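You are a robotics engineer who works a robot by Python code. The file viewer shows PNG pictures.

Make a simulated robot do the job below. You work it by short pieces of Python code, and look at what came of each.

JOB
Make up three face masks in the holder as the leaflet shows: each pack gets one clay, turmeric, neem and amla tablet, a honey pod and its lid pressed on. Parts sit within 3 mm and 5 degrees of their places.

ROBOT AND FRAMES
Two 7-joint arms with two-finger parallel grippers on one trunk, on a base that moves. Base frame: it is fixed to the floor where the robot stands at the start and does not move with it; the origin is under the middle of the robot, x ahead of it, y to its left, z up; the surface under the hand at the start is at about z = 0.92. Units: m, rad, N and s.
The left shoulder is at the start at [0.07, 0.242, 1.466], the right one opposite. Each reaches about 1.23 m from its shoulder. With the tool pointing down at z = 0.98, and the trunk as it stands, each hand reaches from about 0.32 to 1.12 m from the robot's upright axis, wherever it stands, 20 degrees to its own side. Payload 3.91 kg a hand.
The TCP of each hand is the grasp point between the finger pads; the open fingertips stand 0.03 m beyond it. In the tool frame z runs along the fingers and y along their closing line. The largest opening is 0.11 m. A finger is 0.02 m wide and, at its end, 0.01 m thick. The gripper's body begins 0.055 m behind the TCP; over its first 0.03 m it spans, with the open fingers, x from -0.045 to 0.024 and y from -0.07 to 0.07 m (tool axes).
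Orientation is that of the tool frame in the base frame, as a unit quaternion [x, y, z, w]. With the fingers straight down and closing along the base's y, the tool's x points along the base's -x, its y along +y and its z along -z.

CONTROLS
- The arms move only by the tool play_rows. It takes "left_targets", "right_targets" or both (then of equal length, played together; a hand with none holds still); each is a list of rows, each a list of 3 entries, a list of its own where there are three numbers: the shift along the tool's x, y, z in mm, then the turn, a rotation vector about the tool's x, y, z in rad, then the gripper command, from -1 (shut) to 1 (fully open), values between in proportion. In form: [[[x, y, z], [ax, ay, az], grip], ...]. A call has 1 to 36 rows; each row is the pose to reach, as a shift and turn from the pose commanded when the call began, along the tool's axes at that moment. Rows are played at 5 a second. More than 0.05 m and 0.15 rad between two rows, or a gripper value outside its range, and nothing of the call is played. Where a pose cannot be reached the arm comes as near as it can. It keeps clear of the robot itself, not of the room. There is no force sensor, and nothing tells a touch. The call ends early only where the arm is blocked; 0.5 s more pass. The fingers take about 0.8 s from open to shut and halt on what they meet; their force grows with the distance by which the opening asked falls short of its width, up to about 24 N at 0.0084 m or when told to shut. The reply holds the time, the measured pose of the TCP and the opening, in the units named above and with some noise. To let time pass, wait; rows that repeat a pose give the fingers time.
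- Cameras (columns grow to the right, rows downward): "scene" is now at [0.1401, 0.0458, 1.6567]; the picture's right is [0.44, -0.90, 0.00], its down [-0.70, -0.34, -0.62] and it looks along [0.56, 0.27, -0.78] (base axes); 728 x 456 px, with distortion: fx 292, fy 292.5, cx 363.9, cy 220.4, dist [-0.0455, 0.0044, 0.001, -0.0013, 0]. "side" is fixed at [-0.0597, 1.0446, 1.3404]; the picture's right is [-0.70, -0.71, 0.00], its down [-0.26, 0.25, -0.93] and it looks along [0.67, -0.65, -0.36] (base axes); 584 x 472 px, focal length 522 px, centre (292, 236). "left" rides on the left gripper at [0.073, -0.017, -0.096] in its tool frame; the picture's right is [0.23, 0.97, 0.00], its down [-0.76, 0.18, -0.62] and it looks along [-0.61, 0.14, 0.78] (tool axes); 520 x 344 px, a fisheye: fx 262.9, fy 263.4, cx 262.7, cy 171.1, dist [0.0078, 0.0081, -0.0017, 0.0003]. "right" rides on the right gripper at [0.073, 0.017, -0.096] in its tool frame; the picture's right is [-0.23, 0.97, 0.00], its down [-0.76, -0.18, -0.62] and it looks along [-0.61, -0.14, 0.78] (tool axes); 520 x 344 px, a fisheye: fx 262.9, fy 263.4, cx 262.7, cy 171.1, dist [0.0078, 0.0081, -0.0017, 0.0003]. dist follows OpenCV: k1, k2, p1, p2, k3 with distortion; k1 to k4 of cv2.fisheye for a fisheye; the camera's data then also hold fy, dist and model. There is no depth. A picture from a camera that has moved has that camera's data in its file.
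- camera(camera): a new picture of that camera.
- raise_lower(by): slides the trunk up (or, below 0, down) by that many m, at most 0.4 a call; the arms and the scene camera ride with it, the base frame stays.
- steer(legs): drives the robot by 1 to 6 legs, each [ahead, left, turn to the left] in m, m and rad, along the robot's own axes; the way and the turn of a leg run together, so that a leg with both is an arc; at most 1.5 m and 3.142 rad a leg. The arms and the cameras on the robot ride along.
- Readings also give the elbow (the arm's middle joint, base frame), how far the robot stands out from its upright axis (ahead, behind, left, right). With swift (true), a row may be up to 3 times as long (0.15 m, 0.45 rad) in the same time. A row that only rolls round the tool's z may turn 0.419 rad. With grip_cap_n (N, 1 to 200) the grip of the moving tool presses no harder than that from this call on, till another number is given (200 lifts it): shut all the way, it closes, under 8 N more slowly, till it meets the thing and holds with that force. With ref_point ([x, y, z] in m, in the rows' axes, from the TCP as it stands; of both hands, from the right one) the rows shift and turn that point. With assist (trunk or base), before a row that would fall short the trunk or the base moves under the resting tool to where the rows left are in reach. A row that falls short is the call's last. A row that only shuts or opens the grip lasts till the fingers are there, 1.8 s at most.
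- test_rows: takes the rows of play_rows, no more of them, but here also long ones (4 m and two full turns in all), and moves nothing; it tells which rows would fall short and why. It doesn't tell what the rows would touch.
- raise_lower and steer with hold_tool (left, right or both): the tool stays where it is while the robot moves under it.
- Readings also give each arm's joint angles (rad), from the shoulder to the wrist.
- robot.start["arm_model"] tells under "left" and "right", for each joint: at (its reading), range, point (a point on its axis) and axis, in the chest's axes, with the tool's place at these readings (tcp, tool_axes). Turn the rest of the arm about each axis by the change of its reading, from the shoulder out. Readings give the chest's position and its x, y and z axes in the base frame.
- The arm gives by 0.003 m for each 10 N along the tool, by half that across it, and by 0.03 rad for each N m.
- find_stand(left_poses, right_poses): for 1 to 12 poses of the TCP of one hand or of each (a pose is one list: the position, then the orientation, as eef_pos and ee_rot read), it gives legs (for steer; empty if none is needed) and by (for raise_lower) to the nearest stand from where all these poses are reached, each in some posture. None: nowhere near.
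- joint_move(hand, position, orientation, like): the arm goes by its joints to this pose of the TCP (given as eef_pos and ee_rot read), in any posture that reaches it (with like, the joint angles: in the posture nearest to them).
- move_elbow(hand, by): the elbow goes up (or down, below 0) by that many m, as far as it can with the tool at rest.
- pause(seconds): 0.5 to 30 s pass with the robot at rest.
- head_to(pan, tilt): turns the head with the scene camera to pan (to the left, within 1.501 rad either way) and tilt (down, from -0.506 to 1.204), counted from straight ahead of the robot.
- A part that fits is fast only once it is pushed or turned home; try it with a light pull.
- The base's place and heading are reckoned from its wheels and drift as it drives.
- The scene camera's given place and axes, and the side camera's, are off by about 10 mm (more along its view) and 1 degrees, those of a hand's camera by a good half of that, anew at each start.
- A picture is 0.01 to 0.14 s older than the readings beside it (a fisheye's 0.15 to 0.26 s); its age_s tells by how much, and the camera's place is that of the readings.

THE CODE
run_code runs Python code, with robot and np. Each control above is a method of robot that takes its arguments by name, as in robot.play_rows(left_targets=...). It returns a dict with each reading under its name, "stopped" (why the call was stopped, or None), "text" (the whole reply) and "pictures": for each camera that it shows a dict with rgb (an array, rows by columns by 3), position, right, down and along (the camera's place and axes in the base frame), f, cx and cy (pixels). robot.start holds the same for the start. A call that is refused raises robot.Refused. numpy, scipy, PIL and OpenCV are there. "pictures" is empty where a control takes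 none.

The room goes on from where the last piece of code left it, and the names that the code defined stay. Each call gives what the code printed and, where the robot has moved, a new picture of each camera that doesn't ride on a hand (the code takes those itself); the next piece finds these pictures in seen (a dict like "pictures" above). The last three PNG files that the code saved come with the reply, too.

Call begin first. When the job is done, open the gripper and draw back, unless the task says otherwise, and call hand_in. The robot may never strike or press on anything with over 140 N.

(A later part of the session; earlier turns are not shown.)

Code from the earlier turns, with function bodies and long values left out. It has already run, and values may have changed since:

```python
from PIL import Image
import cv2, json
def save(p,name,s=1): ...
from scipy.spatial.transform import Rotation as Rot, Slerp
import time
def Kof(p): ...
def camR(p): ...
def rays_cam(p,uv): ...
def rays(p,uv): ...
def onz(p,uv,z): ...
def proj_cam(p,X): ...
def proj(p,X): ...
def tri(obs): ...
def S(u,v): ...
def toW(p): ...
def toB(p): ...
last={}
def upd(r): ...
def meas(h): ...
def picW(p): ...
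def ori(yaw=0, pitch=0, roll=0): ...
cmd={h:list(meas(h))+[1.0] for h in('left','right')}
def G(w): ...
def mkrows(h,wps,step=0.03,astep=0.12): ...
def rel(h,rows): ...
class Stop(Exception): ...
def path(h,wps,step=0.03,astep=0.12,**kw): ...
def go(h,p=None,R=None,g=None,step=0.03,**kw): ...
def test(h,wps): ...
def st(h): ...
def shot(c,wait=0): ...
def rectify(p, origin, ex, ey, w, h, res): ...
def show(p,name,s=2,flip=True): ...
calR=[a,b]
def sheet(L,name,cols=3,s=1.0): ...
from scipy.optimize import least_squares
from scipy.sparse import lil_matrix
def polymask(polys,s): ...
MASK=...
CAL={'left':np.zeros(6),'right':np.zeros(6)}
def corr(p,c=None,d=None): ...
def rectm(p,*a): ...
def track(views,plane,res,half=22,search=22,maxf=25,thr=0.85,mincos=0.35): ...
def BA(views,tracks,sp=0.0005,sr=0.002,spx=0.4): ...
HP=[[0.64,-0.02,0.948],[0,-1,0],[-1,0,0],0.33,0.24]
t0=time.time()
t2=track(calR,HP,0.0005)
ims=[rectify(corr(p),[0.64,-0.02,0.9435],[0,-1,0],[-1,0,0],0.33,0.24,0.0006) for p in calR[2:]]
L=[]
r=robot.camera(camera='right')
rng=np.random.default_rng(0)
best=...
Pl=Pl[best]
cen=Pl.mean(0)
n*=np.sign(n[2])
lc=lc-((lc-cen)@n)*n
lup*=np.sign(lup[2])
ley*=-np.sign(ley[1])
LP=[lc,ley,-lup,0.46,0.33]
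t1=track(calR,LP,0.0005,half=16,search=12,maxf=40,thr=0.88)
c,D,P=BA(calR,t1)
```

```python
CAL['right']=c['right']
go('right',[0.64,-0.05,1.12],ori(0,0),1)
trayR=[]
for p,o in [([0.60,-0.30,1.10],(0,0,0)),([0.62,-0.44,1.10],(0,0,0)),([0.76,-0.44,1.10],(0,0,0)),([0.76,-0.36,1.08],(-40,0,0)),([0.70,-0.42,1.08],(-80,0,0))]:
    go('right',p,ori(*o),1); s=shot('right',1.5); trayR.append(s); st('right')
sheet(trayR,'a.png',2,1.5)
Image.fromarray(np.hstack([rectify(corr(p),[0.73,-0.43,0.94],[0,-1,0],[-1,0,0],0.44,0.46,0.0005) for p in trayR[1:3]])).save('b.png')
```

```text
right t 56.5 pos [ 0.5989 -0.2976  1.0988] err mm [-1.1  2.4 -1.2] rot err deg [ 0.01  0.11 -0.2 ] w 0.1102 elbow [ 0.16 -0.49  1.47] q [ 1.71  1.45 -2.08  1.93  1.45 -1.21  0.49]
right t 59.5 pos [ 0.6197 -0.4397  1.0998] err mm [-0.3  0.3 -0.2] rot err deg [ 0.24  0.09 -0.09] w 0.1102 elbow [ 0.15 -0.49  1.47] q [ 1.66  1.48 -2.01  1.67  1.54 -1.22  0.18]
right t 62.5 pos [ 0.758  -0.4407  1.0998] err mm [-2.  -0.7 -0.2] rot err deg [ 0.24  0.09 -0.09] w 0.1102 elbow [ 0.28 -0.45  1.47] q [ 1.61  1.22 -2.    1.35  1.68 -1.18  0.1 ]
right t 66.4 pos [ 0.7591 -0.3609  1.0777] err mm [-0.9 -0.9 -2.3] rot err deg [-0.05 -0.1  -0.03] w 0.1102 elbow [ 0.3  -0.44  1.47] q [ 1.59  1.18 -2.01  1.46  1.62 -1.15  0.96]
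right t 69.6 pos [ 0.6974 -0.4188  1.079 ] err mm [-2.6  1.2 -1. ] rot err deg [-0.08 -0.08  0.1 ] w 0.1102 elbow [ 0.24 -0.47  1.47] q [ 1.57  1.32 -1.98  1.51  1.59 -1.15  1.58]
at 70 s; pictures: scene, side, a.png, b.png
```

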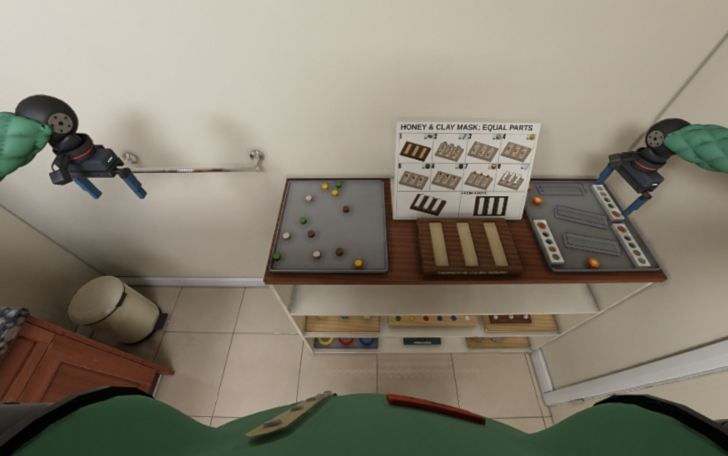

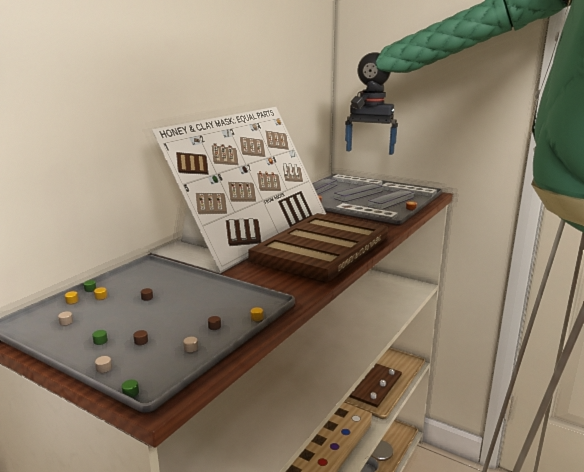

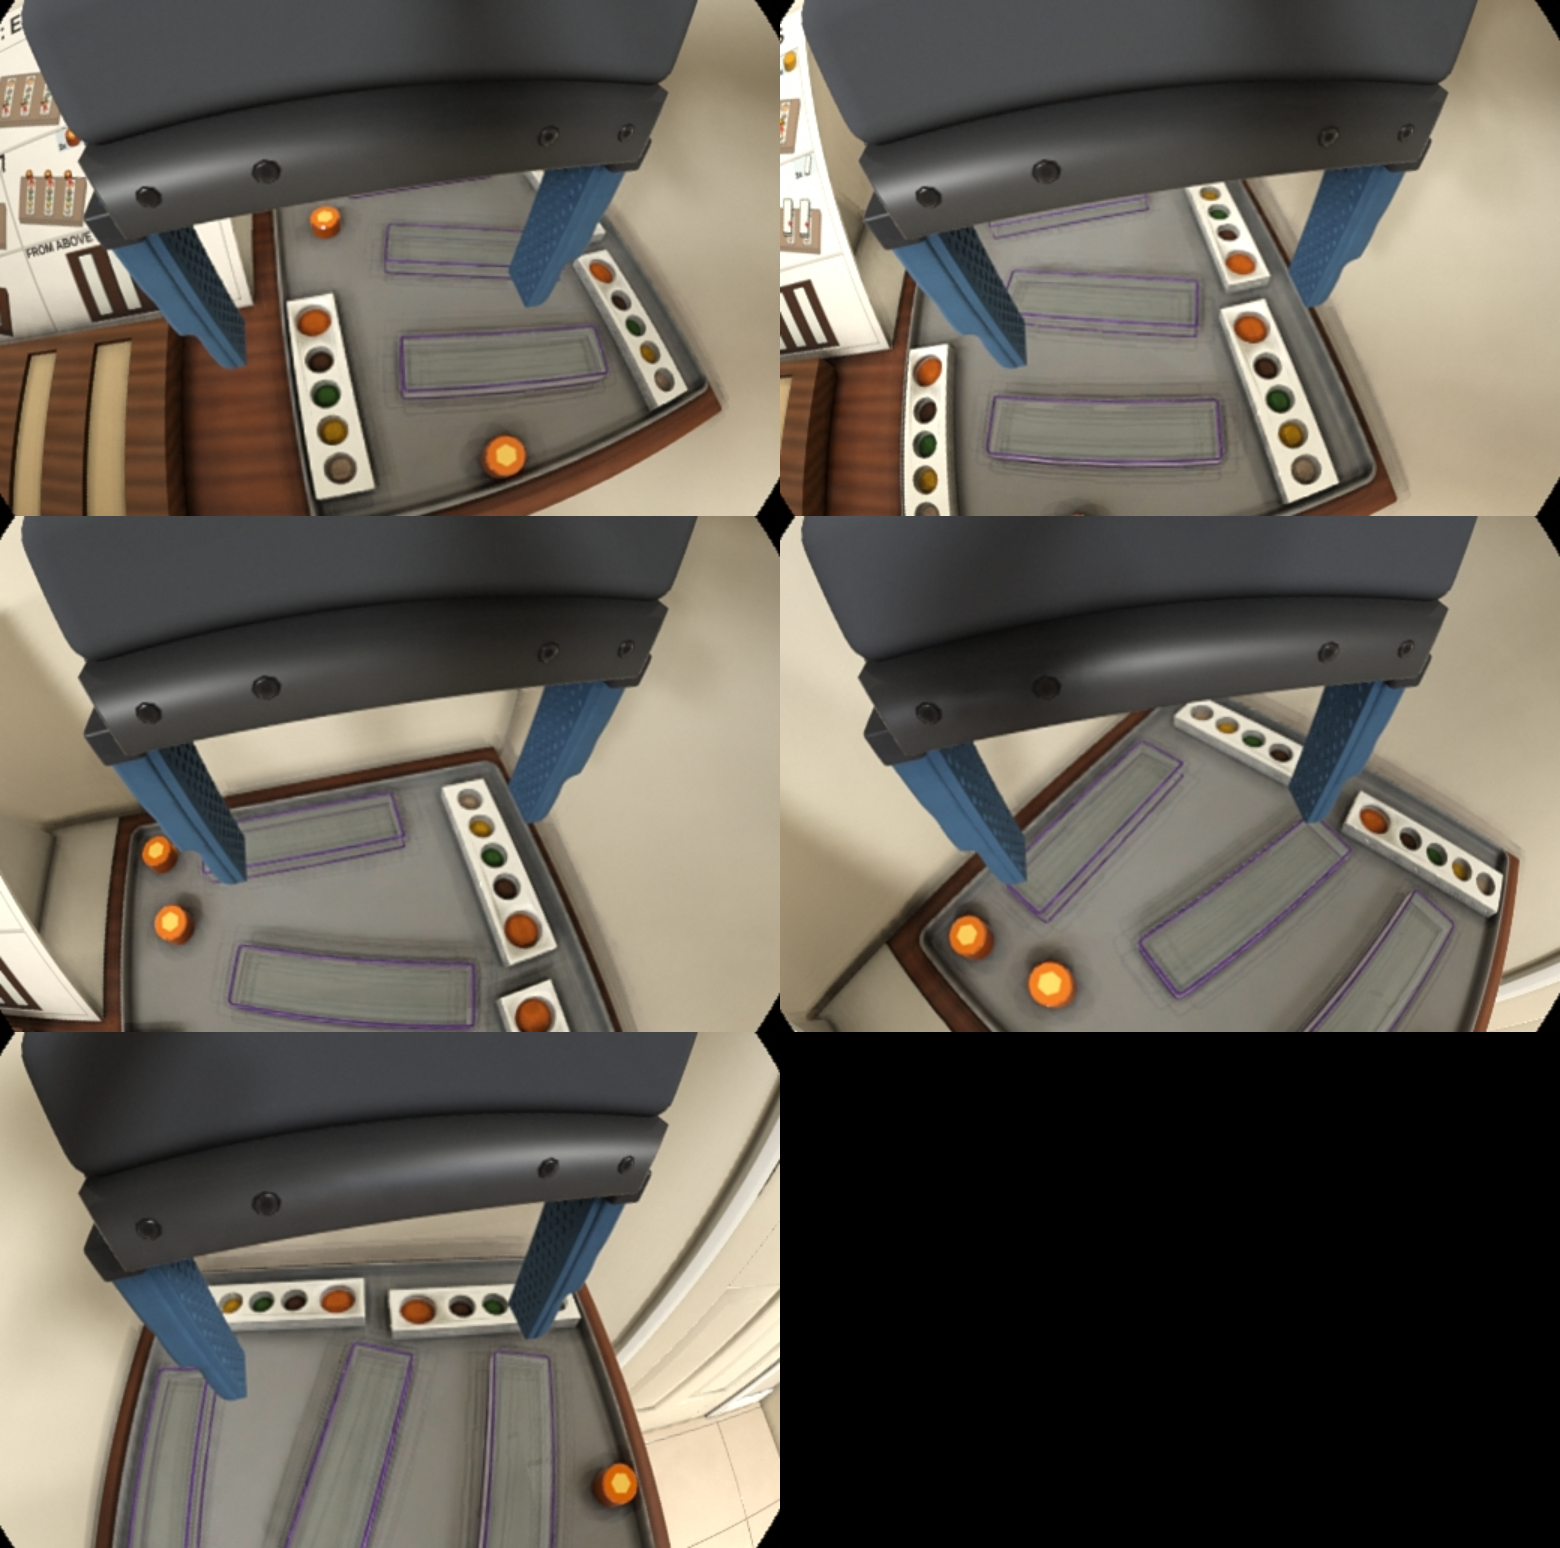

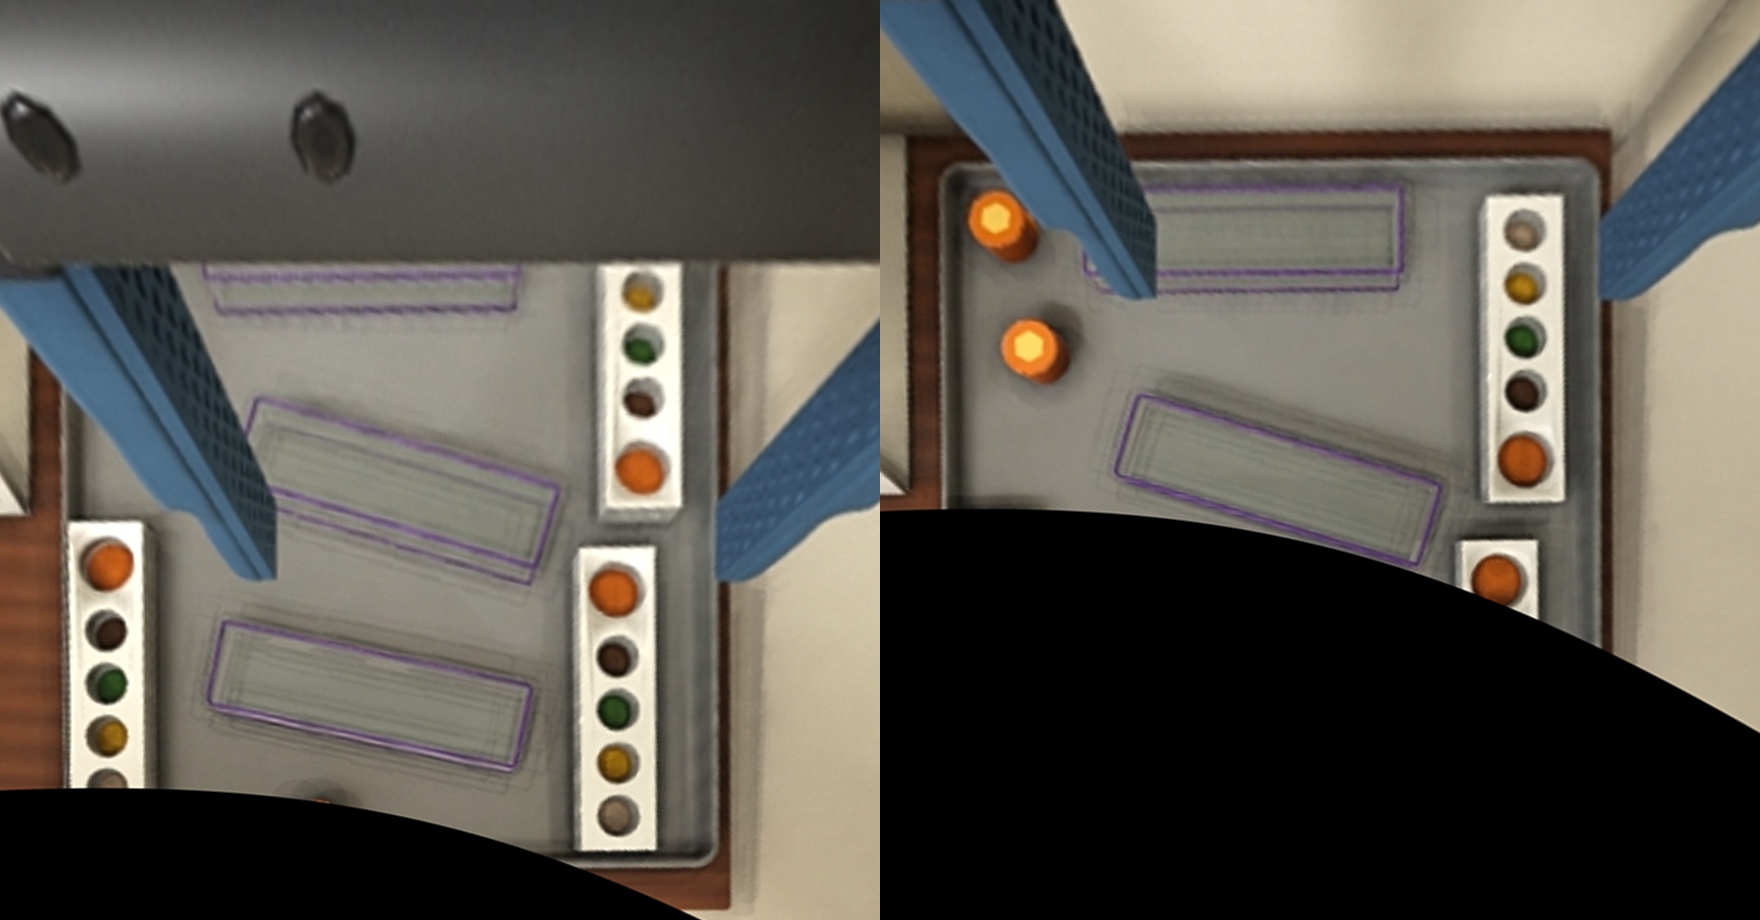

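```python
from scipy.ndimage import map_coordinates, gaussian_filter1d
def rect_pts(cx,cy,yaw,L,W,z,step=0.004,m=0.003,nL=30,nW=8):
    ex=np.array([np.cos(yaw),np.sin(yaw),0]); ey=np.array([-ex[1],ex[0],0]); c=np.array([cx,cy,z]); P=[];N=[];T=[]
    for s in(1,-1):
        for a in np.linspace(-L/2+m,L/2-m,nL): P.append(c+a*ex+s*W/2*ey);N.append(s*ey);T.append(ex)
        for a in np.linspace(-W/2+m,W/2-m,nW): P.append(c+a*ey+s*L/2*ex);N.append(s*ex);T.append(ey)
    return np.array(P),np.array(N),np.array(T)
def circ_pts(cx,cy,r,z,n=24):
    a=np.arange(n)*2*np.pi/n; N=np.c_[np.cos(a),np.sin(a),0*a]
    return np.array([cx,cy,z])+r*N,N,np.c_[-np.sin(a),np.cos(a),0*a]
def cat(*L): return tuple(np.concatenate([l[i] for l in L]) for i in range(len(L[0])))
def lin(p): return (p['rgb'].astype(np.float32)/255)
def gray(p): return lin(p).mean(2)
def edge_obs(p,P,N,img,rng,pol,thr=0.04,mask=None,ridge=False):
    ts=np.arange(-rng-0.001,rng+0.001+1e-9,0.0001)
    uv=proj(p,(P[:,None]+ts[None,:,None]*N[:,None]).reshape(-1,3)).reshape(len(P),len(ts),2)
    ch=[img] if img.ndim==2 else [img[...,i] for i in range(img.shape[2])]
    V=np.array([map_coordinates(c,[uv[...,1],uv[...,0]],order=3,mode='nearest') for c in ch])
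    M=MASK.get(p['cam']) if mask is None else mask
    ok=map_coordinates(M,[uv[...,1],uv[...,0]],order=0,cval=0).min(1)>0 if M is not None else np.ones(len(P),bool)
    if ridge: g=gaussian_filter1d(V[0],3,axis=1); g=g-np.median(g,axis=1,keepdims=True)*0
    else:
        g=gaussian_filter1d(V,3,axis=2,order=1)*10
        g=g[0]*np.reshape(pol,(-1,1)) if len(ch)==1 and np.any(pol) else np.linalg.norm(g,axis=0)
    k=g[:,10:-10].argmax(1)+10; i=np.arange(len(P))
    ok&=(g[i,k]>thr)&(k>10)&(k<len(ts)-11)
    return uv[i,k],ok,ts[k]
def edge_res(p,P,T,uv):
    a=proj(p,P); b=proj(p,P+T*1e-4)-a; b/=np.linalg.norm(b,axis=1,keepdims=True); d=uv-a
    return d[:,0]*b[:,1]-d[:,1]*b[:,0]
def fit(views,model,x0,free=None,chan=gray,pol=-1,rngs=(0.004,0.002,0.0012),thr=0.04,vpose=None,prior=None,verbose=True,ridge=False,masks=None):
    x=np.array(x0,float); free=np.arange(len(x)) if free is None else np.array(free); nf=len(free)
    nv=len(views); D=np.zeros((nv,6)); imgs=[chan(p) for p in views]
    sc=np.r_[[vpose[0]]*3,[vpose[1]]*3] if vpose else None
    for rng in rngs:
        obs=[]
        for j,p in enumerate(views):
            q=corr(p,None,D[j]); m=model(x,q); uv,ok,_=edge_obs(q,m[0],m[1],imgs[j],rng,m[3] if len(m)>3 else pol,thr,ridge=ridge,mask=None if masks is None else masks[j]); obs.append((uv,ok))
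        def f(z):
            xx=x.copy(); xx[free]=z[:nf]; out=[]; DD=z[nf:].reshape(-1,6) if vpose else D
            for j,p in enumerate(views):
                q=corr(p,None,DD[j]); m=model(xx,q); uv,ok=obs[j]
                if ok.any():
                    e=edge_res(q,m[0][ok],m[2][ok],uv[ok])/0.4
                    out.append(np.sign(e)*np.sqrt(np.log1p(e*e))*0.6)
            f.n=sum(len(o) for o in out)
            if vpose: out.append((DD/sc).ravel())
            if prior is not None: out.append(((xx-np.array(x0))/np.array(prior))[free])
            return np.concatenate(out)
        z0=np.r_[x[free],D.ravel()] if vpose else x[free]
        s=least_squares(f,z0,x_scale=0.001,diff_step=None,max_nfev=40)
        x[free]=s.x[:nf]
        if vpose: D=s.x[nf:].reshape(-1,6)
    e=np.sqrt(np.expm1((f(s.x)[:f.n]/0.6)**2))*0.4
    if verbose: print('n',[int(o[1].sum()) for o in obs],'med px',np.median(e).round(2))
    fit.D=D; fit.n=[int(o[1].sum()) for o in obs]; fit.e=np.median(e)
    return x
def packs_model(x,q): return cat(*[rect_pts(*x[3*i:3*i+3],x[9],x[10],x[11]) for i in range(3)])
xp=fit(trayR,packs_model,[0.624,-0.2635,0,0.611,-0.5185,0,0.786,-0.5315,0,0.152,0.038,0.94],vpose=(0.0006,0.002),rngs=(0.005,0.003,0.0015))
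print(xp,np.degrees(xp[[2,5,8]])); print((fit.D*np.r_[[1000]*3,[57.3]*3]).round(2))
def slots_model(x,q):
    cx,cy,yaw,pitch,L,W,zt,zf=x; out=[]
    for k in(1,0,-1):
        P,N,T=rect_pts(cx-k*pitch*np.sin(yaw),cy+k*pitch*np.cos(yaw),yaw,L,W,zt)
        far=((q['position']-P)*N).sum(1)<0; P[far,2]=zf; out.append((P,N,T))
    return cat(*out)
xs=fit(calR[1:],slots_model,[0.61,-0.0025,0,0.0865,0.156,0.040,0.944,0.940],vpose=(0.0006,0.002),rngs=(0.006,0.003,0.0015))
print(xs,np.degrees(xs[2])); print((fit.D*np.r_[[1000]*3,[57.3]*3]).round(2))
def crop(p,box,s):
    a=p['rgb'][::-1,::-1]; return np.array(Image.fromarray(a[box[1]:box[3],box[0]:box[2]]).resize(((box[2]-box[0])*s,(box[3]-box[1])*s),Image.BICUBIC))
Image.fromarray(np.hstack([crop(trayR[2],(300,100,380,220),6),crop(calR[1],(430,0,510,120),6),crop(calR[2],(400,10,480,130),6)])).save('a.png')
```

```text
n [147, 178, 95, 103, 101] med px 0.12
[ 0.626  -0.2591  0.0065  0.6128 -0.521   0.0067  0.7878 -0.5336  0.008   0.1553  0.0384  0.9352] [0.37   0.3836 0.4569]
[[-0.14  0.07 -0.55  0.13  0.04  0.07]
 [ 0.17 -0.36  1.21  0.08 -0.04  0.02]
 [ 0.21  0.38 -0.29  0.08  0.01  0.07]
 [-0.07 -0.09 -0.23  0.04 -0.08 -0.08]
 [-0.17 -0.01 -0.14  0.01 -0.07 -0.13]]
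n [164, 196, 153, 184, 165, 167, 202, 194, 159, 156] med px 0.17
[ 0.6099 -0.0011  0.0041  0.0855  0.1545  0.0383  0.9431  0.9406] 0.23346379194446926
[[-0.33 -0.52  0.96 -0.05  0.05  0.01]
 [ 0.08  0.38  0.27  0.11 -0.    0.05]
 [-0.2   0.08 -0.15  0.02  0.06 -0.01]
 [ 0.41  0.56  0.88  0.1  -0.08  0.03]
 [ 0.03  0.76 -0.23  0.03  0.02 -0.02]
 [-0.71 -0.65 -0.56 -0.05  0.17  0.04]
 [ 0.4  -0.1   0.12  0.11 -0.1  -0.02]
 [ 0.31 -0.04  0.05  0.03 -0.08 -0.02]
 [-0.01 -0.37  0.02  0.02  0.03  0.02]
 [ 0.01 -0.1  -1.35 -0.01 -0.01  0.  ]]
at 70 s; pictures: a.png
```

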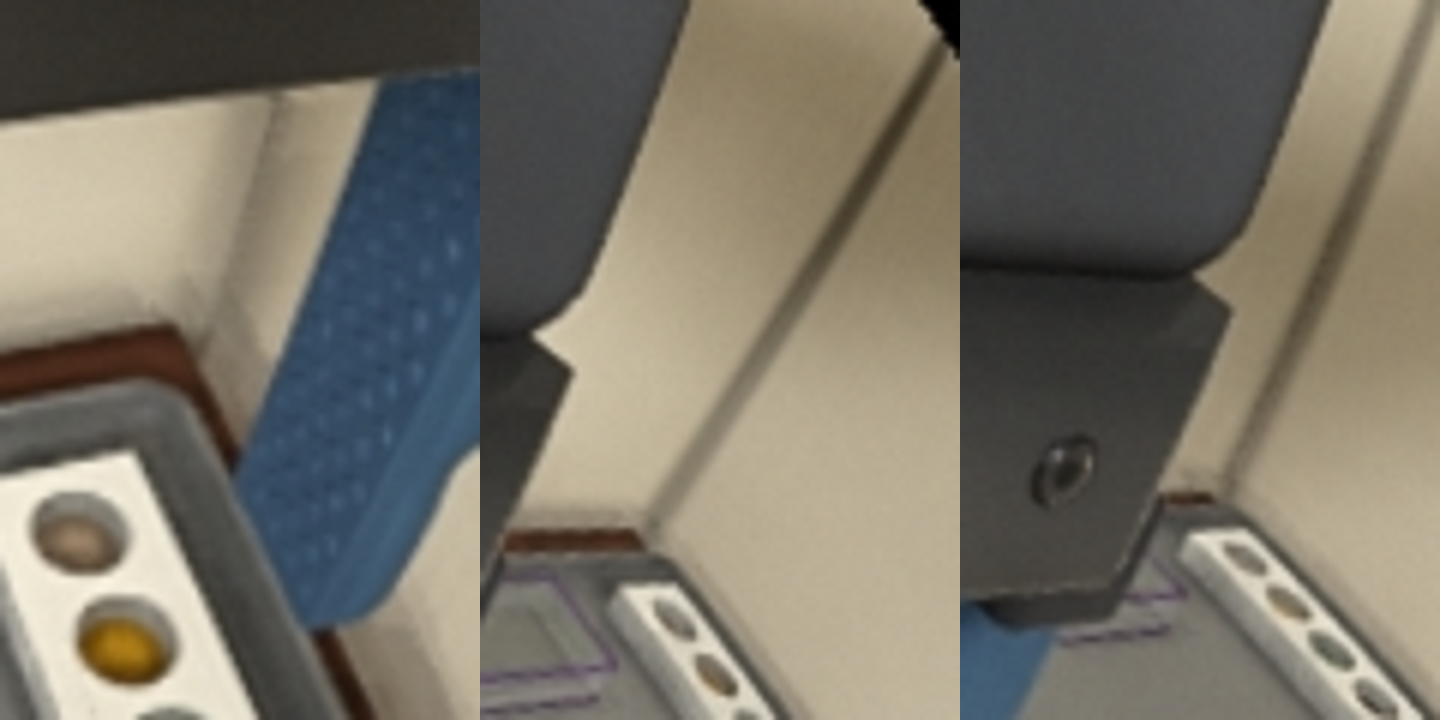

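```python
def unflip(u,v): return (519-u,343-v)
def cpx(box,s,u,v): return unflip(box[0]+(u+0.5)/s-0.5,box[1]+(v+0.5)/s-0.5)
B1,B2,B3=(300,100,380,220),(430,0,510,120),(400,10,480,130)
ln=[(corr(trayR[2]),[cpx(B1,6,277,100),cpx(B1,6,215,300)]),(corr(calR[1]),[cpx(B2,6,920-480,90),cpx(B2,6,665-480,505)]),(corr(calR[2]),[cpx(B3,6,1415-960,50),cpx(B3,6,1235-960,470)])]
A=[];bb=[]
for q,uvs in ln:
    for d in rays(q,uvs):
        nn=np.array([-d[1],d[0]]); nn/=np.linalg.norm(nn); A.append(nn); bb.append(nn@q['position'][:2])
sol=np.linalg.lstsq(np.array(A),np.array(bb),rcond=None); print('wall corner',sol[0],np.array(A)@sol[0]-bb)
print('table corner',tri([(ln[0][0],cpx(B1,6,173,323)),(ln[1][0],cpx(B2,6,637-480,530)),(ln[2][0],cpx(B3,6,1210-960,492))]))
# camera in tool frame
def camtool(p):
    q=corr(p); tp,tR=p['tcp']; return tR.inv().apply(q['position']-tp), tR.inv()*Rot.from_matrix(camR(q))
ct=[camtool(p) for p in calR+trayR]
CT={'right':(np.mean([c[0] for c in ct],0),Rot.concatenate([c[1] for c in ct]).mean())}
print(CT['right'][0],CT['right'][1].as_matrix().T)
def toolpic(p):
    q=dict(p); o,R=CT[p['cam']]; q['position']=o; q['right'],q['down'],q['along']=R.as_matrix().T; return q
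def overlay(p,q,polys,s=3,box=(0,0,520,344)):
    im=crop(p,box,s).copy()
    for P in polys:
        uv=proj(q,P); u=(519-uv[:,0]-box[0]+0.5)*s-0.5; v=(343-uv[:,1]-box[1]+0.5)*s-0.5
        cv2.polylines(im,[np.round(np.c_[u,v]*16).astype(np.int32)],False,(255,0,0),1,cv2.LINE_AA,4)
    return im
def dens(P,n=10):
    P=np.array(P,float); return np.concatenate([np.linspace(P[i],P[i+1],n) for i in range(len(P)-1)])
def fingerpolys(w): return [dens([[-.01,s*w/2,-0.03],[-.01,s*w/2,.03],[.01,s*w/2,.03],[.01,s*w/2,-0.03]]) for s in(1,-1)]+[dens([[.01,s*w/2,.03],[.01,s*(w/2+.01),.03]]) for s in(1,-1)]
Image.fromarray(overlay(trayR[2],toolpic(trayR[2]),fingerpolys(0.1102)+[dens([[0.024,-0.07,-0.055],[0.024,0.07,-0.055]],30)])).save('a.png')
```

```text
wall corner [ 0.9121 -0.5981] [-0.0002 -0.0004 -0.0012 -0.0009  0.0014  0.0013]
table corner (array([ 0.9105, -0.5862,  0.9208]), [[-0.1, -0.1], [-0.4, 0.2], [0.4, -0.1]])
[ 0.0755  0.0185 -0.1011] [[-0.2248  0.9744  0.0029]
 [-0.7619 -0.1739 -0.624 ]
 [-0.6075 -0.1424  0.7814]]
at 70 s; pictures: a.png
```

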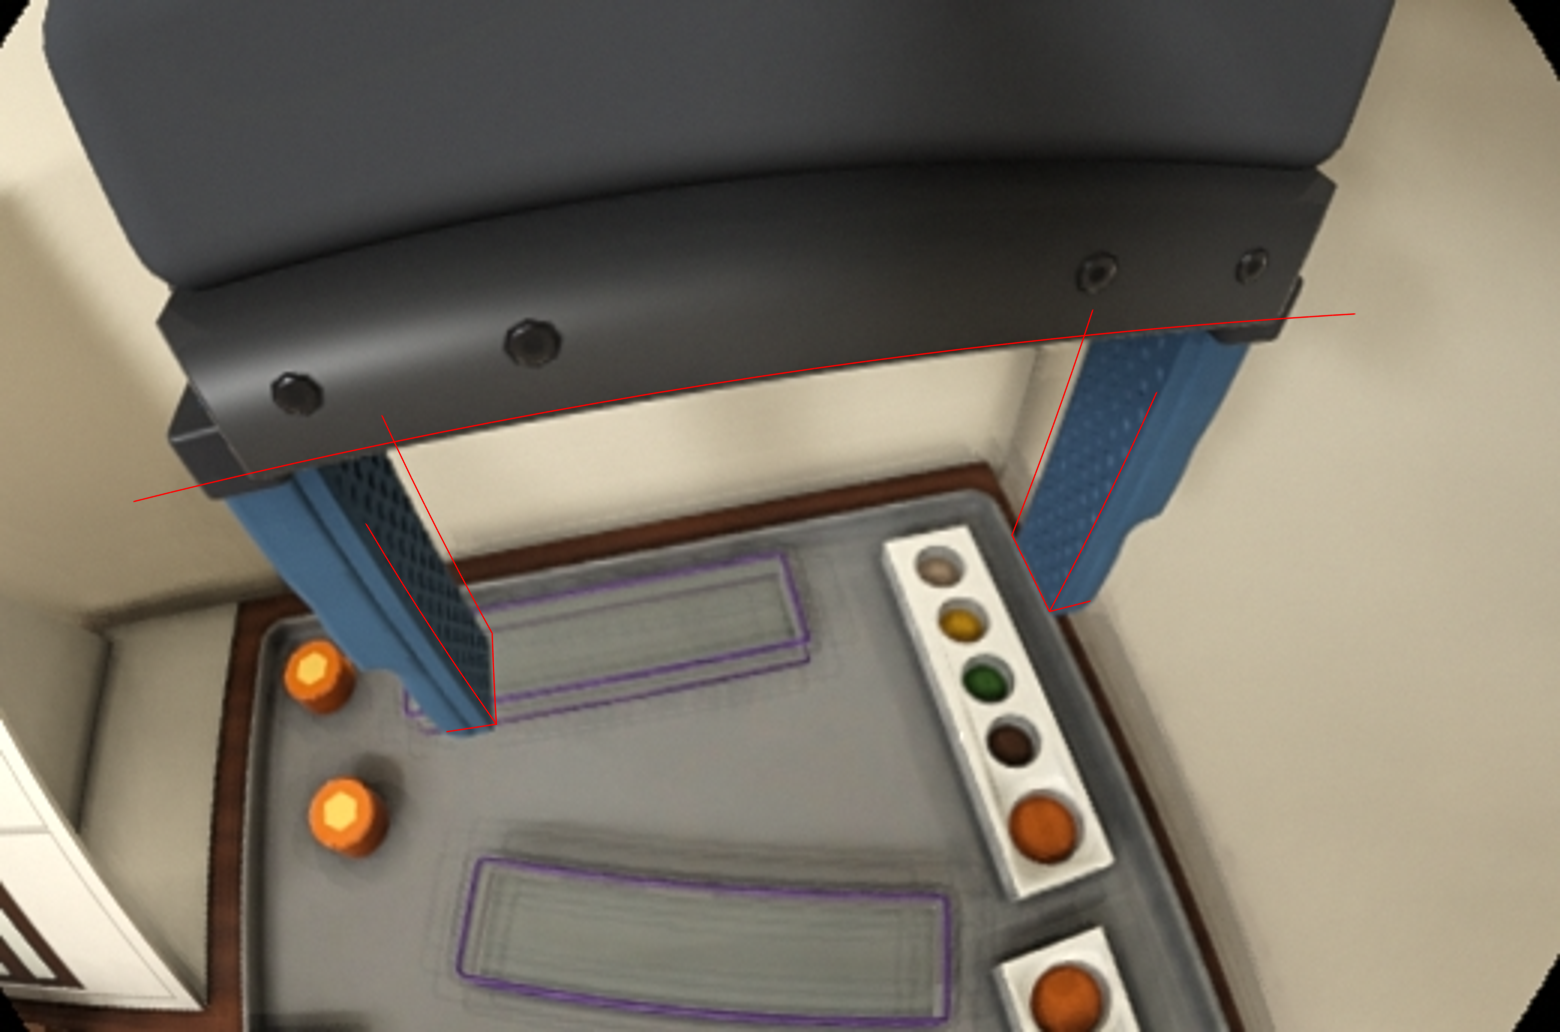

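```python
Dtray=None
xp=fit(trayR,packs_model,xp,vpose=(0.0006,0.002),rngs=(0.0015,)); Dtray=fit.D.copy()
def baked(p,d):
    q=corr(p,None,d); q['cam0']=p['cam']; q['cam']=p['cam']+'_b'; return q
MASK['right_b']=MASK['right']
trayB=[baked(p,d) for p,d in zip(trayR,Dtray)]
def purple(p): a=lin(p); return (a[...,0]+a[...,2])/2-a[...,1]+0.3*(0.6-a[...,1])
def lids_model(x,q): return cat(*[rect_pts(*x[3*i:3*i+3],x[9],x[10],x[11],m=0.005) for i in range(3)])
x0=[0.612,-0.395,np.radians(90-11.8),0.72,-0.409,np.radians(90-16.5),0.845,-0.392,np.radians(90.5),0.158,0.042,0.94]
xl=fit(trayB,lids_model,x0,chan=purple,ridge=True,rngs=(0.004,0.002,0.001),thr=0.05); print(xl,np.degrees(xl[[2,5,8]]))
def closed(P): return dens(list(P)+[P[0]])
def rect_poly(cx,cy,yaw,L,W,z):
    ex=np.array([np.cos(yaw),np.sin(yaw),0]); ey=np.array([-ex[1],ex[0],0]); c=np.array([cx,cy,z])
    return closed([c+a*L/2*ex+b*W/2*ey for a,b in[(1,1),(1,-1),(-1,-1),(-1,1)]])
pol=[rect_poly(*xl[3*i:3*i+3],xl[9],xl[10],z) for i in range(3) for z in(xl[11],0.9235)]+[rect_poly(*xp[3*i:3*i+3],xp[9],xp[10],z) for i in range(3) for z in(xp[11],0.9235)]
Image.fromarray(overlay(trayB[4],trayB[4],pol,4,(60,140,450,344))).save('a.png')
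Image.fromarray(crop(trayB[4],(60,140,450,344),4)).save('b.png')
Image.fromarray(crop(trayB[0],(160,120,490,344),5)).save('c.png')
```

```text
n [91, 159, 93, 103, 102] med px 0.12
n [123, 140, 130, 187, 168] med px 0.18
[ 0.6139 -0.3947  1.3647  0.7205 -0.4079  1.2787  0.8449 -0.3903  1.5782  0.1586  0.0422  0.9397] [78.1904 73.2634 90.4243]
at 70 s; pictures: a.png, b.png, c.png
```

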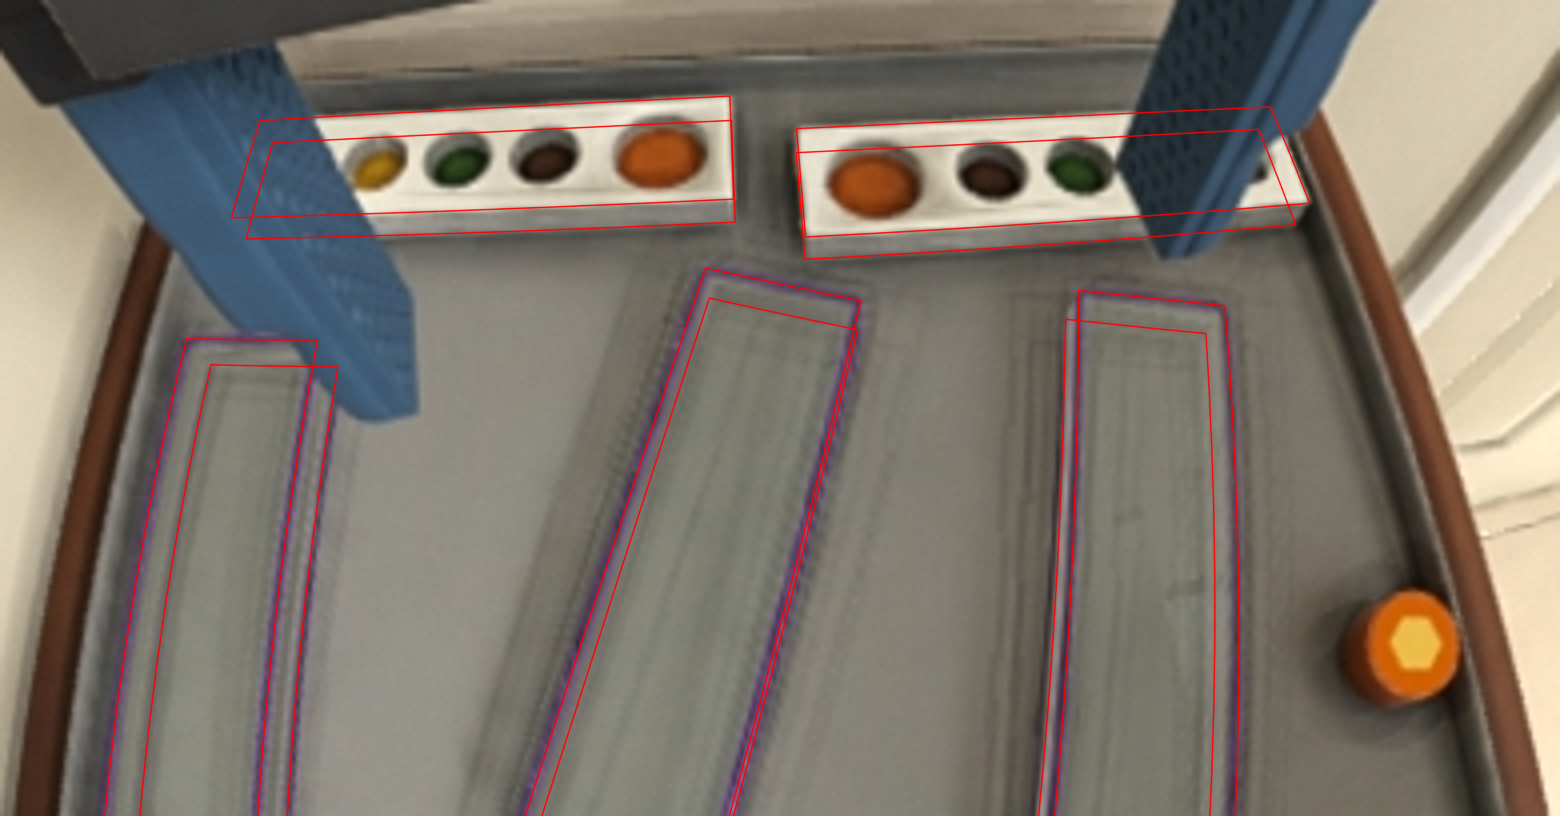

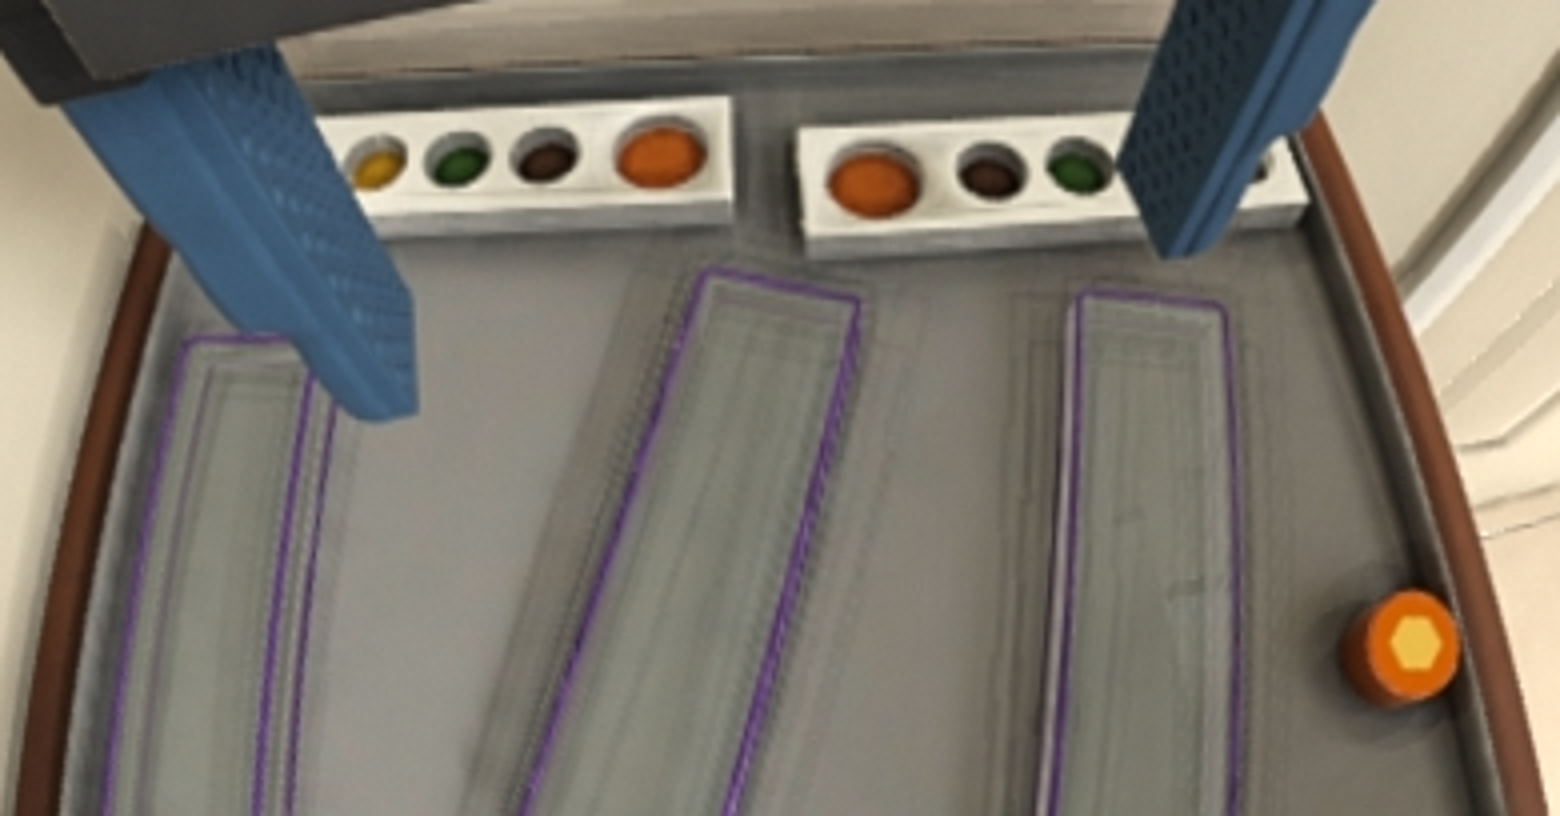

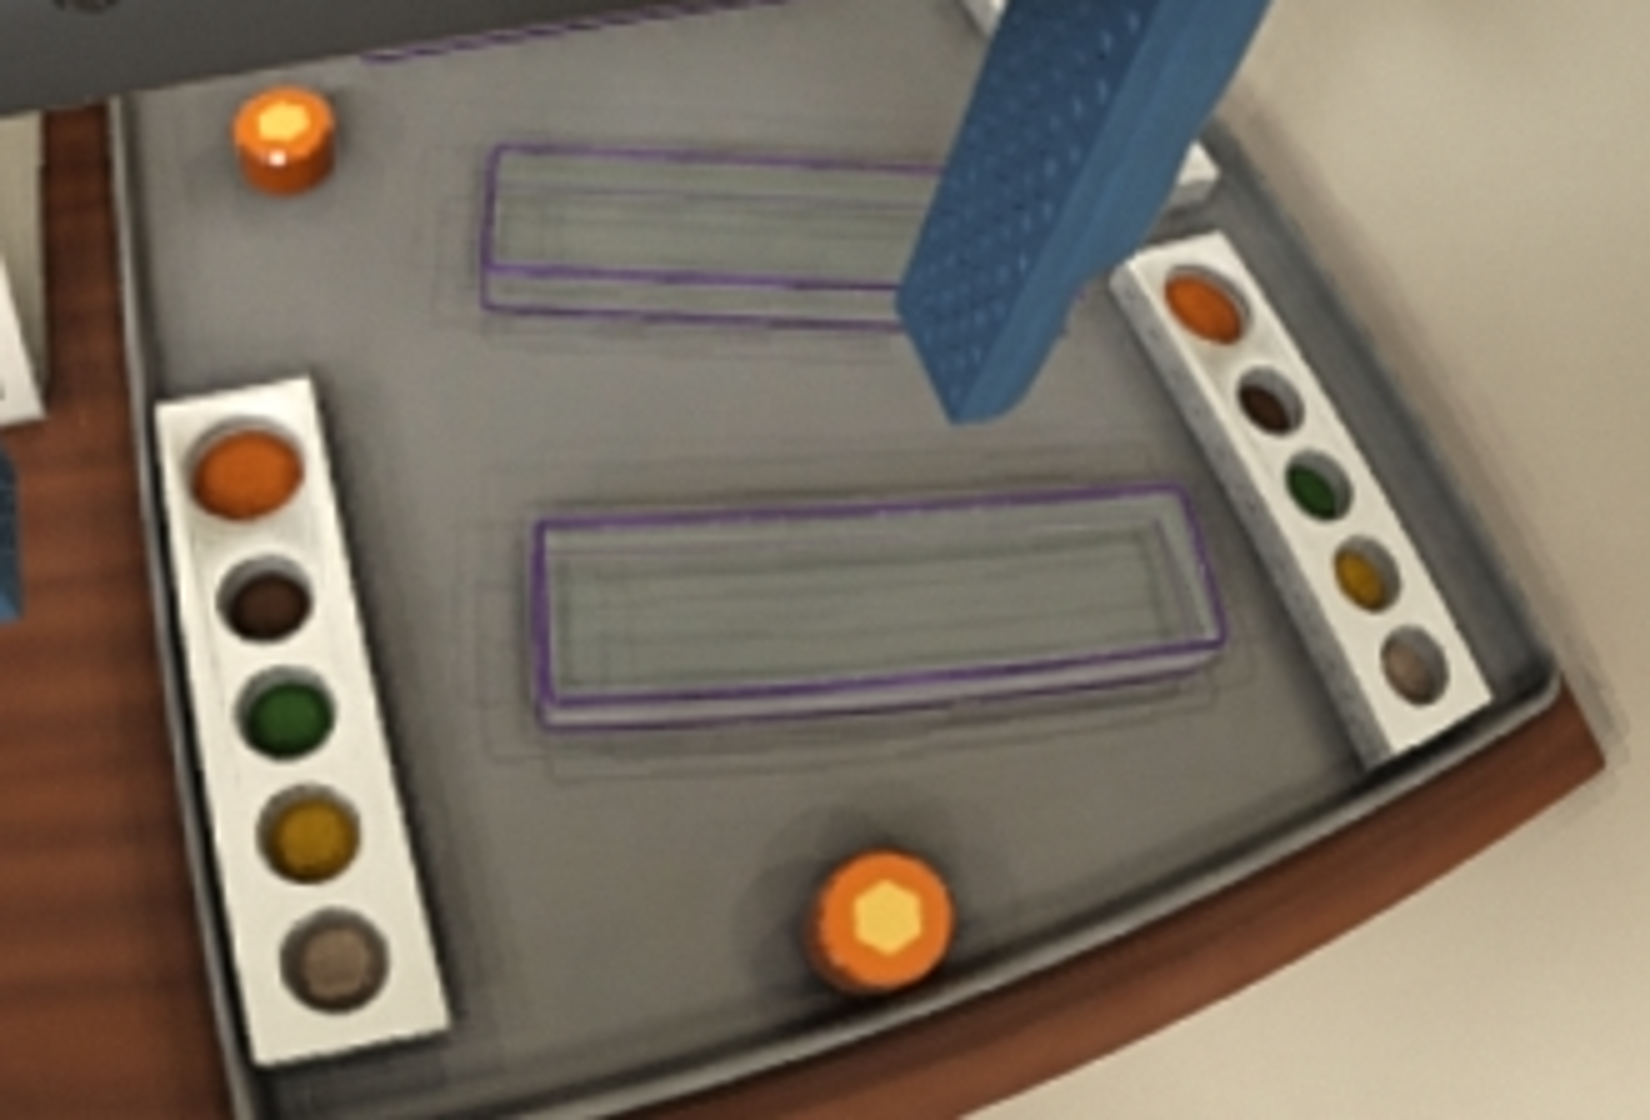

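```python
import matplotlib
```

```text
Traceback (most recent call last):
  File "code18", line 2, in <module>
    import matplotlib
ModuleNotFoundError: No module named 'matplotlib'
at 70 s; pictures: none, as the robot has not moved
```

```python
V=[corr(calR[2]),corr(calR[3]),trayB[0],trayB[1],trayB[4]]
ims=[]
for q in V:
    im=rectify(q,[0.63,-0.245,0.930],[0,-1,0],[-1,0,0],0.04,0.22,0.000125)[::2].copy()
    for k in range(0,320,40): cv2.line(im,(k,0),(k,25),(255,0,0),1); cv2.line(im,(k,430),(k,450),(255,0,0),1)
    ims.append(im); print(q['position'])
Image.fromarray(np.hstack(ims)).save('a.png')
sd=seen['side']['rgb']; Image.fromarray(sd[240:450,0:320]).resize((1600,1050),Image.BICUBIC).save('b.png')
```

```text
[ 0.5217 -0.0025  1.2175]
[ 0.5448 -0.0819  1.1504]
[ 0.5234 -0.2795  1.2004]
[ 0.5432 -0.4218  1.2006]
[ 0.7039 -0.3436  1.1799]
at 70 s; pictures: a.png, b.png
```

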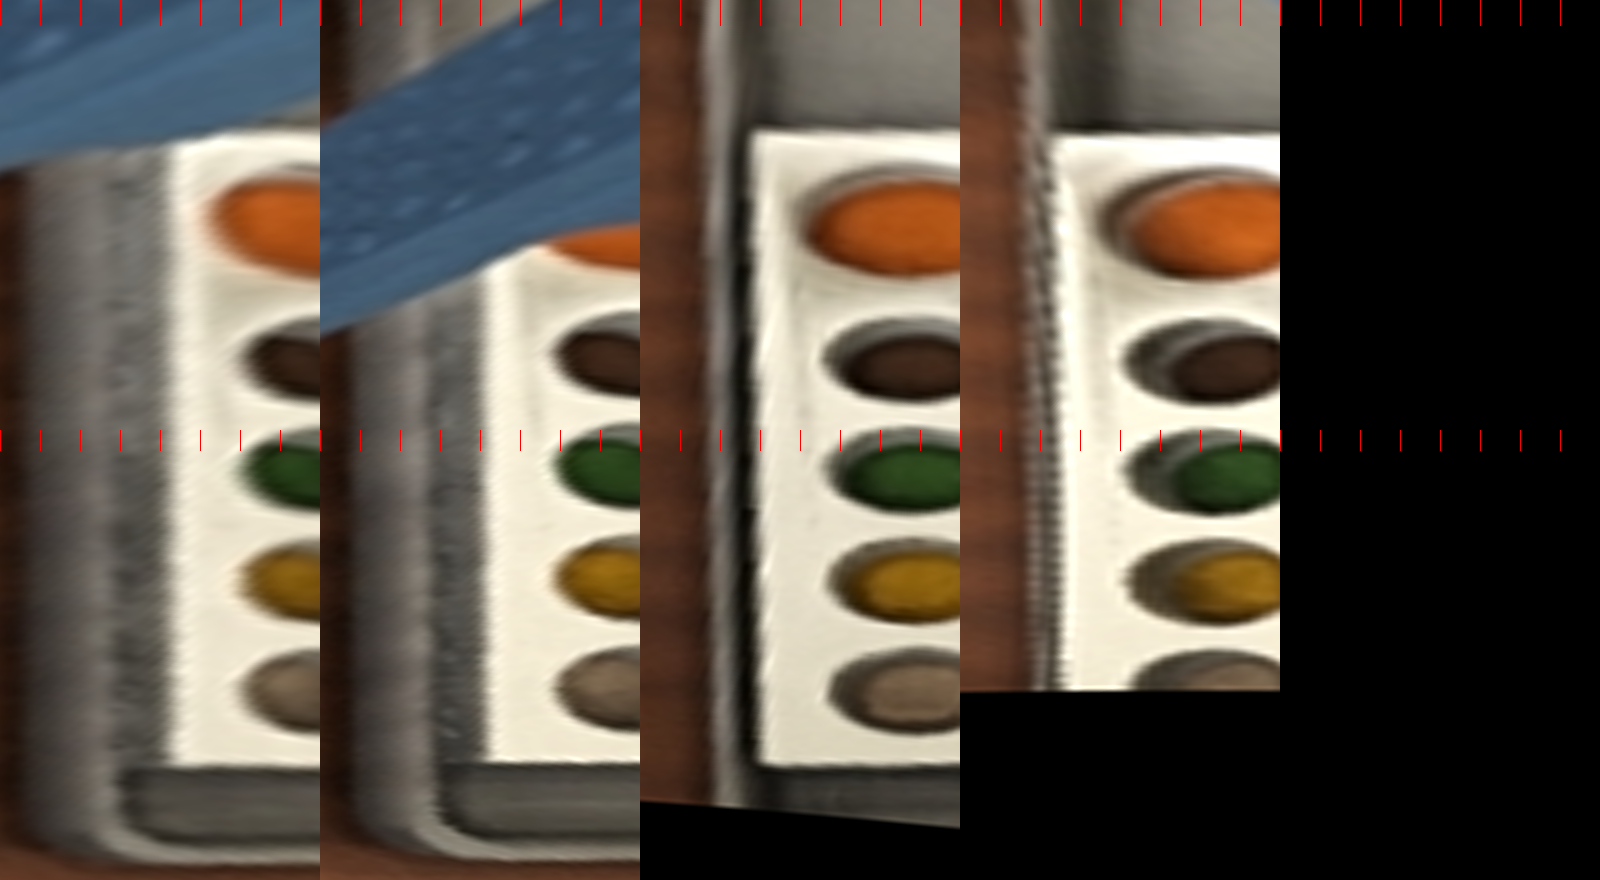

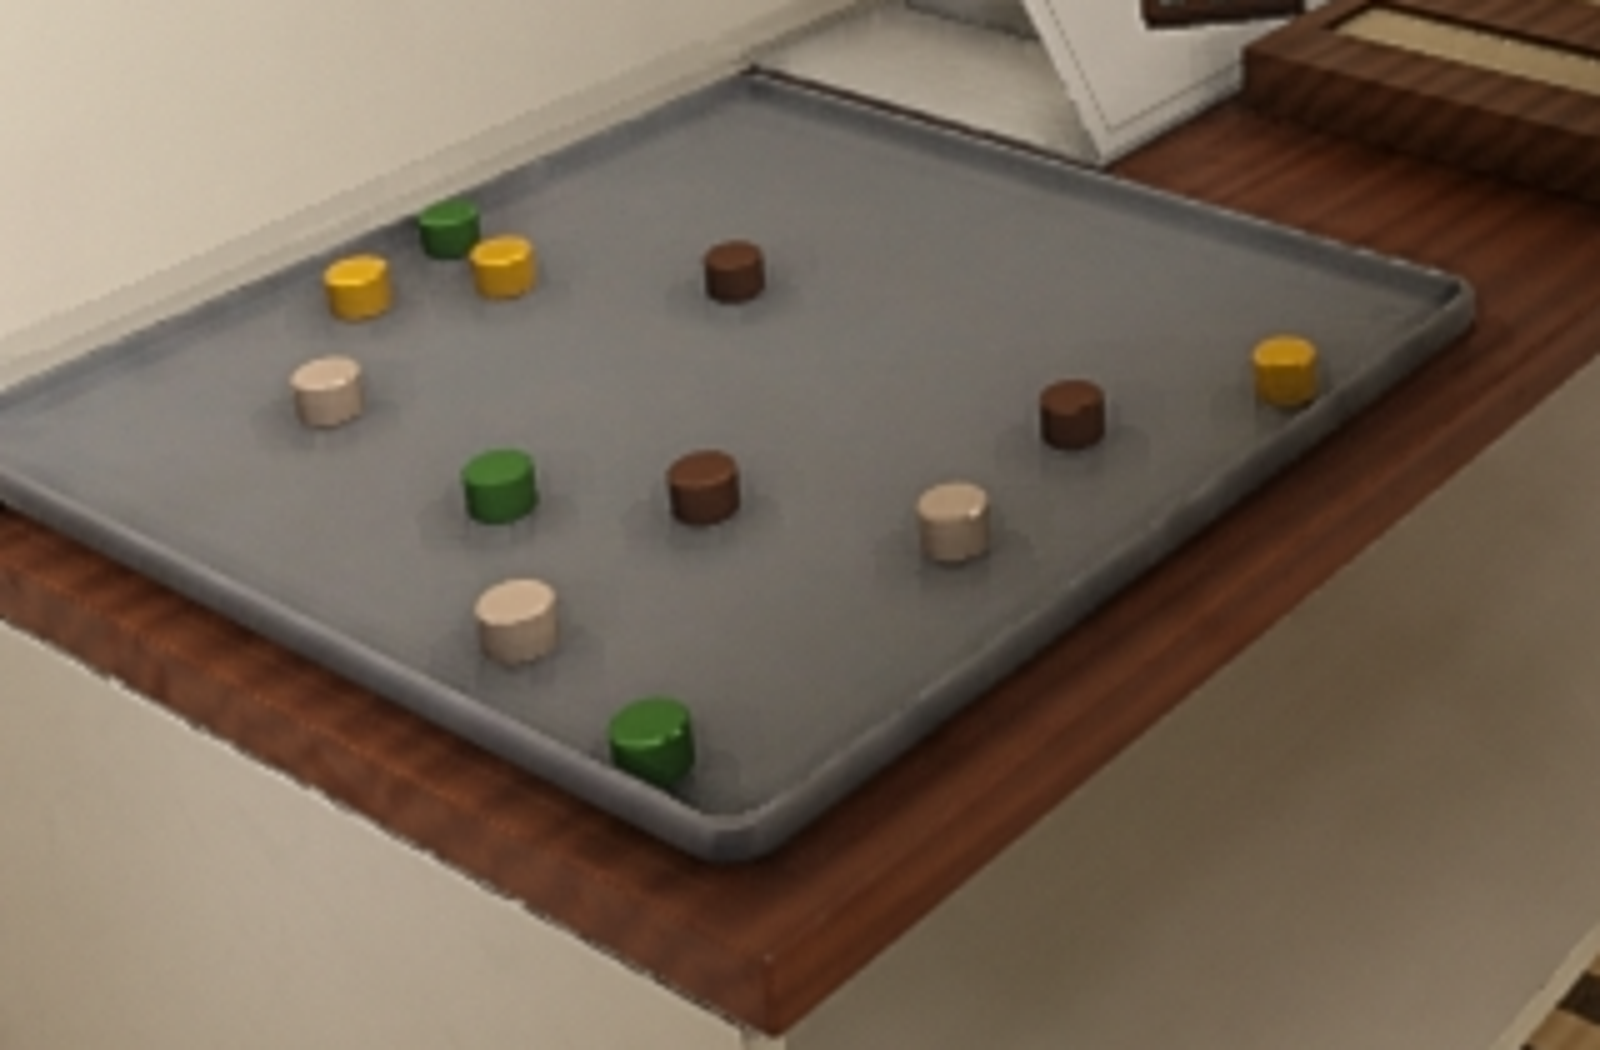

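```python
def toolpose(p):
    q=corr(p); o,R=CT[p['cam']]; Rt=Rot.from_matrix(camR(q))*R.inv(); return q['position']-Rt.apply(o),Rt
def servo(h,p,R,tol=0.00025,atol=0.08,n=6,wait=1.0,verbose=True,axes=(1,1,1)):
    p=np.array(p,float)
    for i in range(n+1):
        s=shot(h,wait); mp,mR=toolpose(s); e=(p-mp)*np.array(axes); er=(R*mR.inv()).as_rotvec()
        if verbose: print(' servo',i,(e*1000).round(2),np.degrees(er).round(2))
        if (np.abs(e).max()<tol and np.degrees(np.abs(er).max())<atol) or i==n: break
        assert np.linalg.norm(e)<0.008 and np.linalg.norm(er)<0.04,'servo error too large'
        go(h,cmd[h][0]+e,Rot.from_rotvec(er)*cmd[h][1])
    return s
TIP=0.03
def tcp_for_tip(tip,R): return np.array(tip,float)-R.apply([0,0,TIP])
R0=ori(np.degrees(xp[5]))
path('right',[([0.62,-0.47,1.08],R0,G(0.05)),([xp[3],xp[4],1.03],R0,G(0.05))]); st('right')
s=servo('right',[xp[3],xp[4],1.03],R0)
st('right'); show(s,'a.png',2.5)
```

```text
right t 73.6 pos [ 0.6141 -0.5194  1.0307] err mm [1.3 1.6 0.7] rot err deg [ 0.02  0.23 -0.25] w 0.05 elbow [ 0.16 -0.48  1.46] q [ 1.42  1.44 -1.91  1.46  1.61 -1.08 -0.  ]
 servo 0 [ 0.45 -1.88  1.02] [-0.12 -0.18  0.15]
 servo 1 [ 0.69  1.52 -0.22] [-0.11  0.31 -0.44]
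 servo 2 [-0.71 -0.59  2.06] [ 0.21 -0.13  0.3 ]
 servo 3 [-0.61  0.43 -1.86] [ 0.17 -0.11  0.29]
 servo 4 [2.26 0.68 0.17] [-0.4   0.3  -0.15]
 servo 5 [-0.65 -0.87  1.48] [ 0.1  -0.36 -0.14]
 servo 6 [-0.24  0.39 -1.56] [ 0.03  0.32 -0.15]
right t 83.9 pos [ 0.6134 -0.5214  1.0315] err mm [-0.9  0.3 -1.2] rot err deg [ 0.11 -0.06  0.21] w 0.05 elbow [ 0.16 -0.49  1.46] q [ 1.41  1.44 -1.9   1.46  1.61 -1.08 -0.01]
at 84 s; pictures: scene, side, a.png
```

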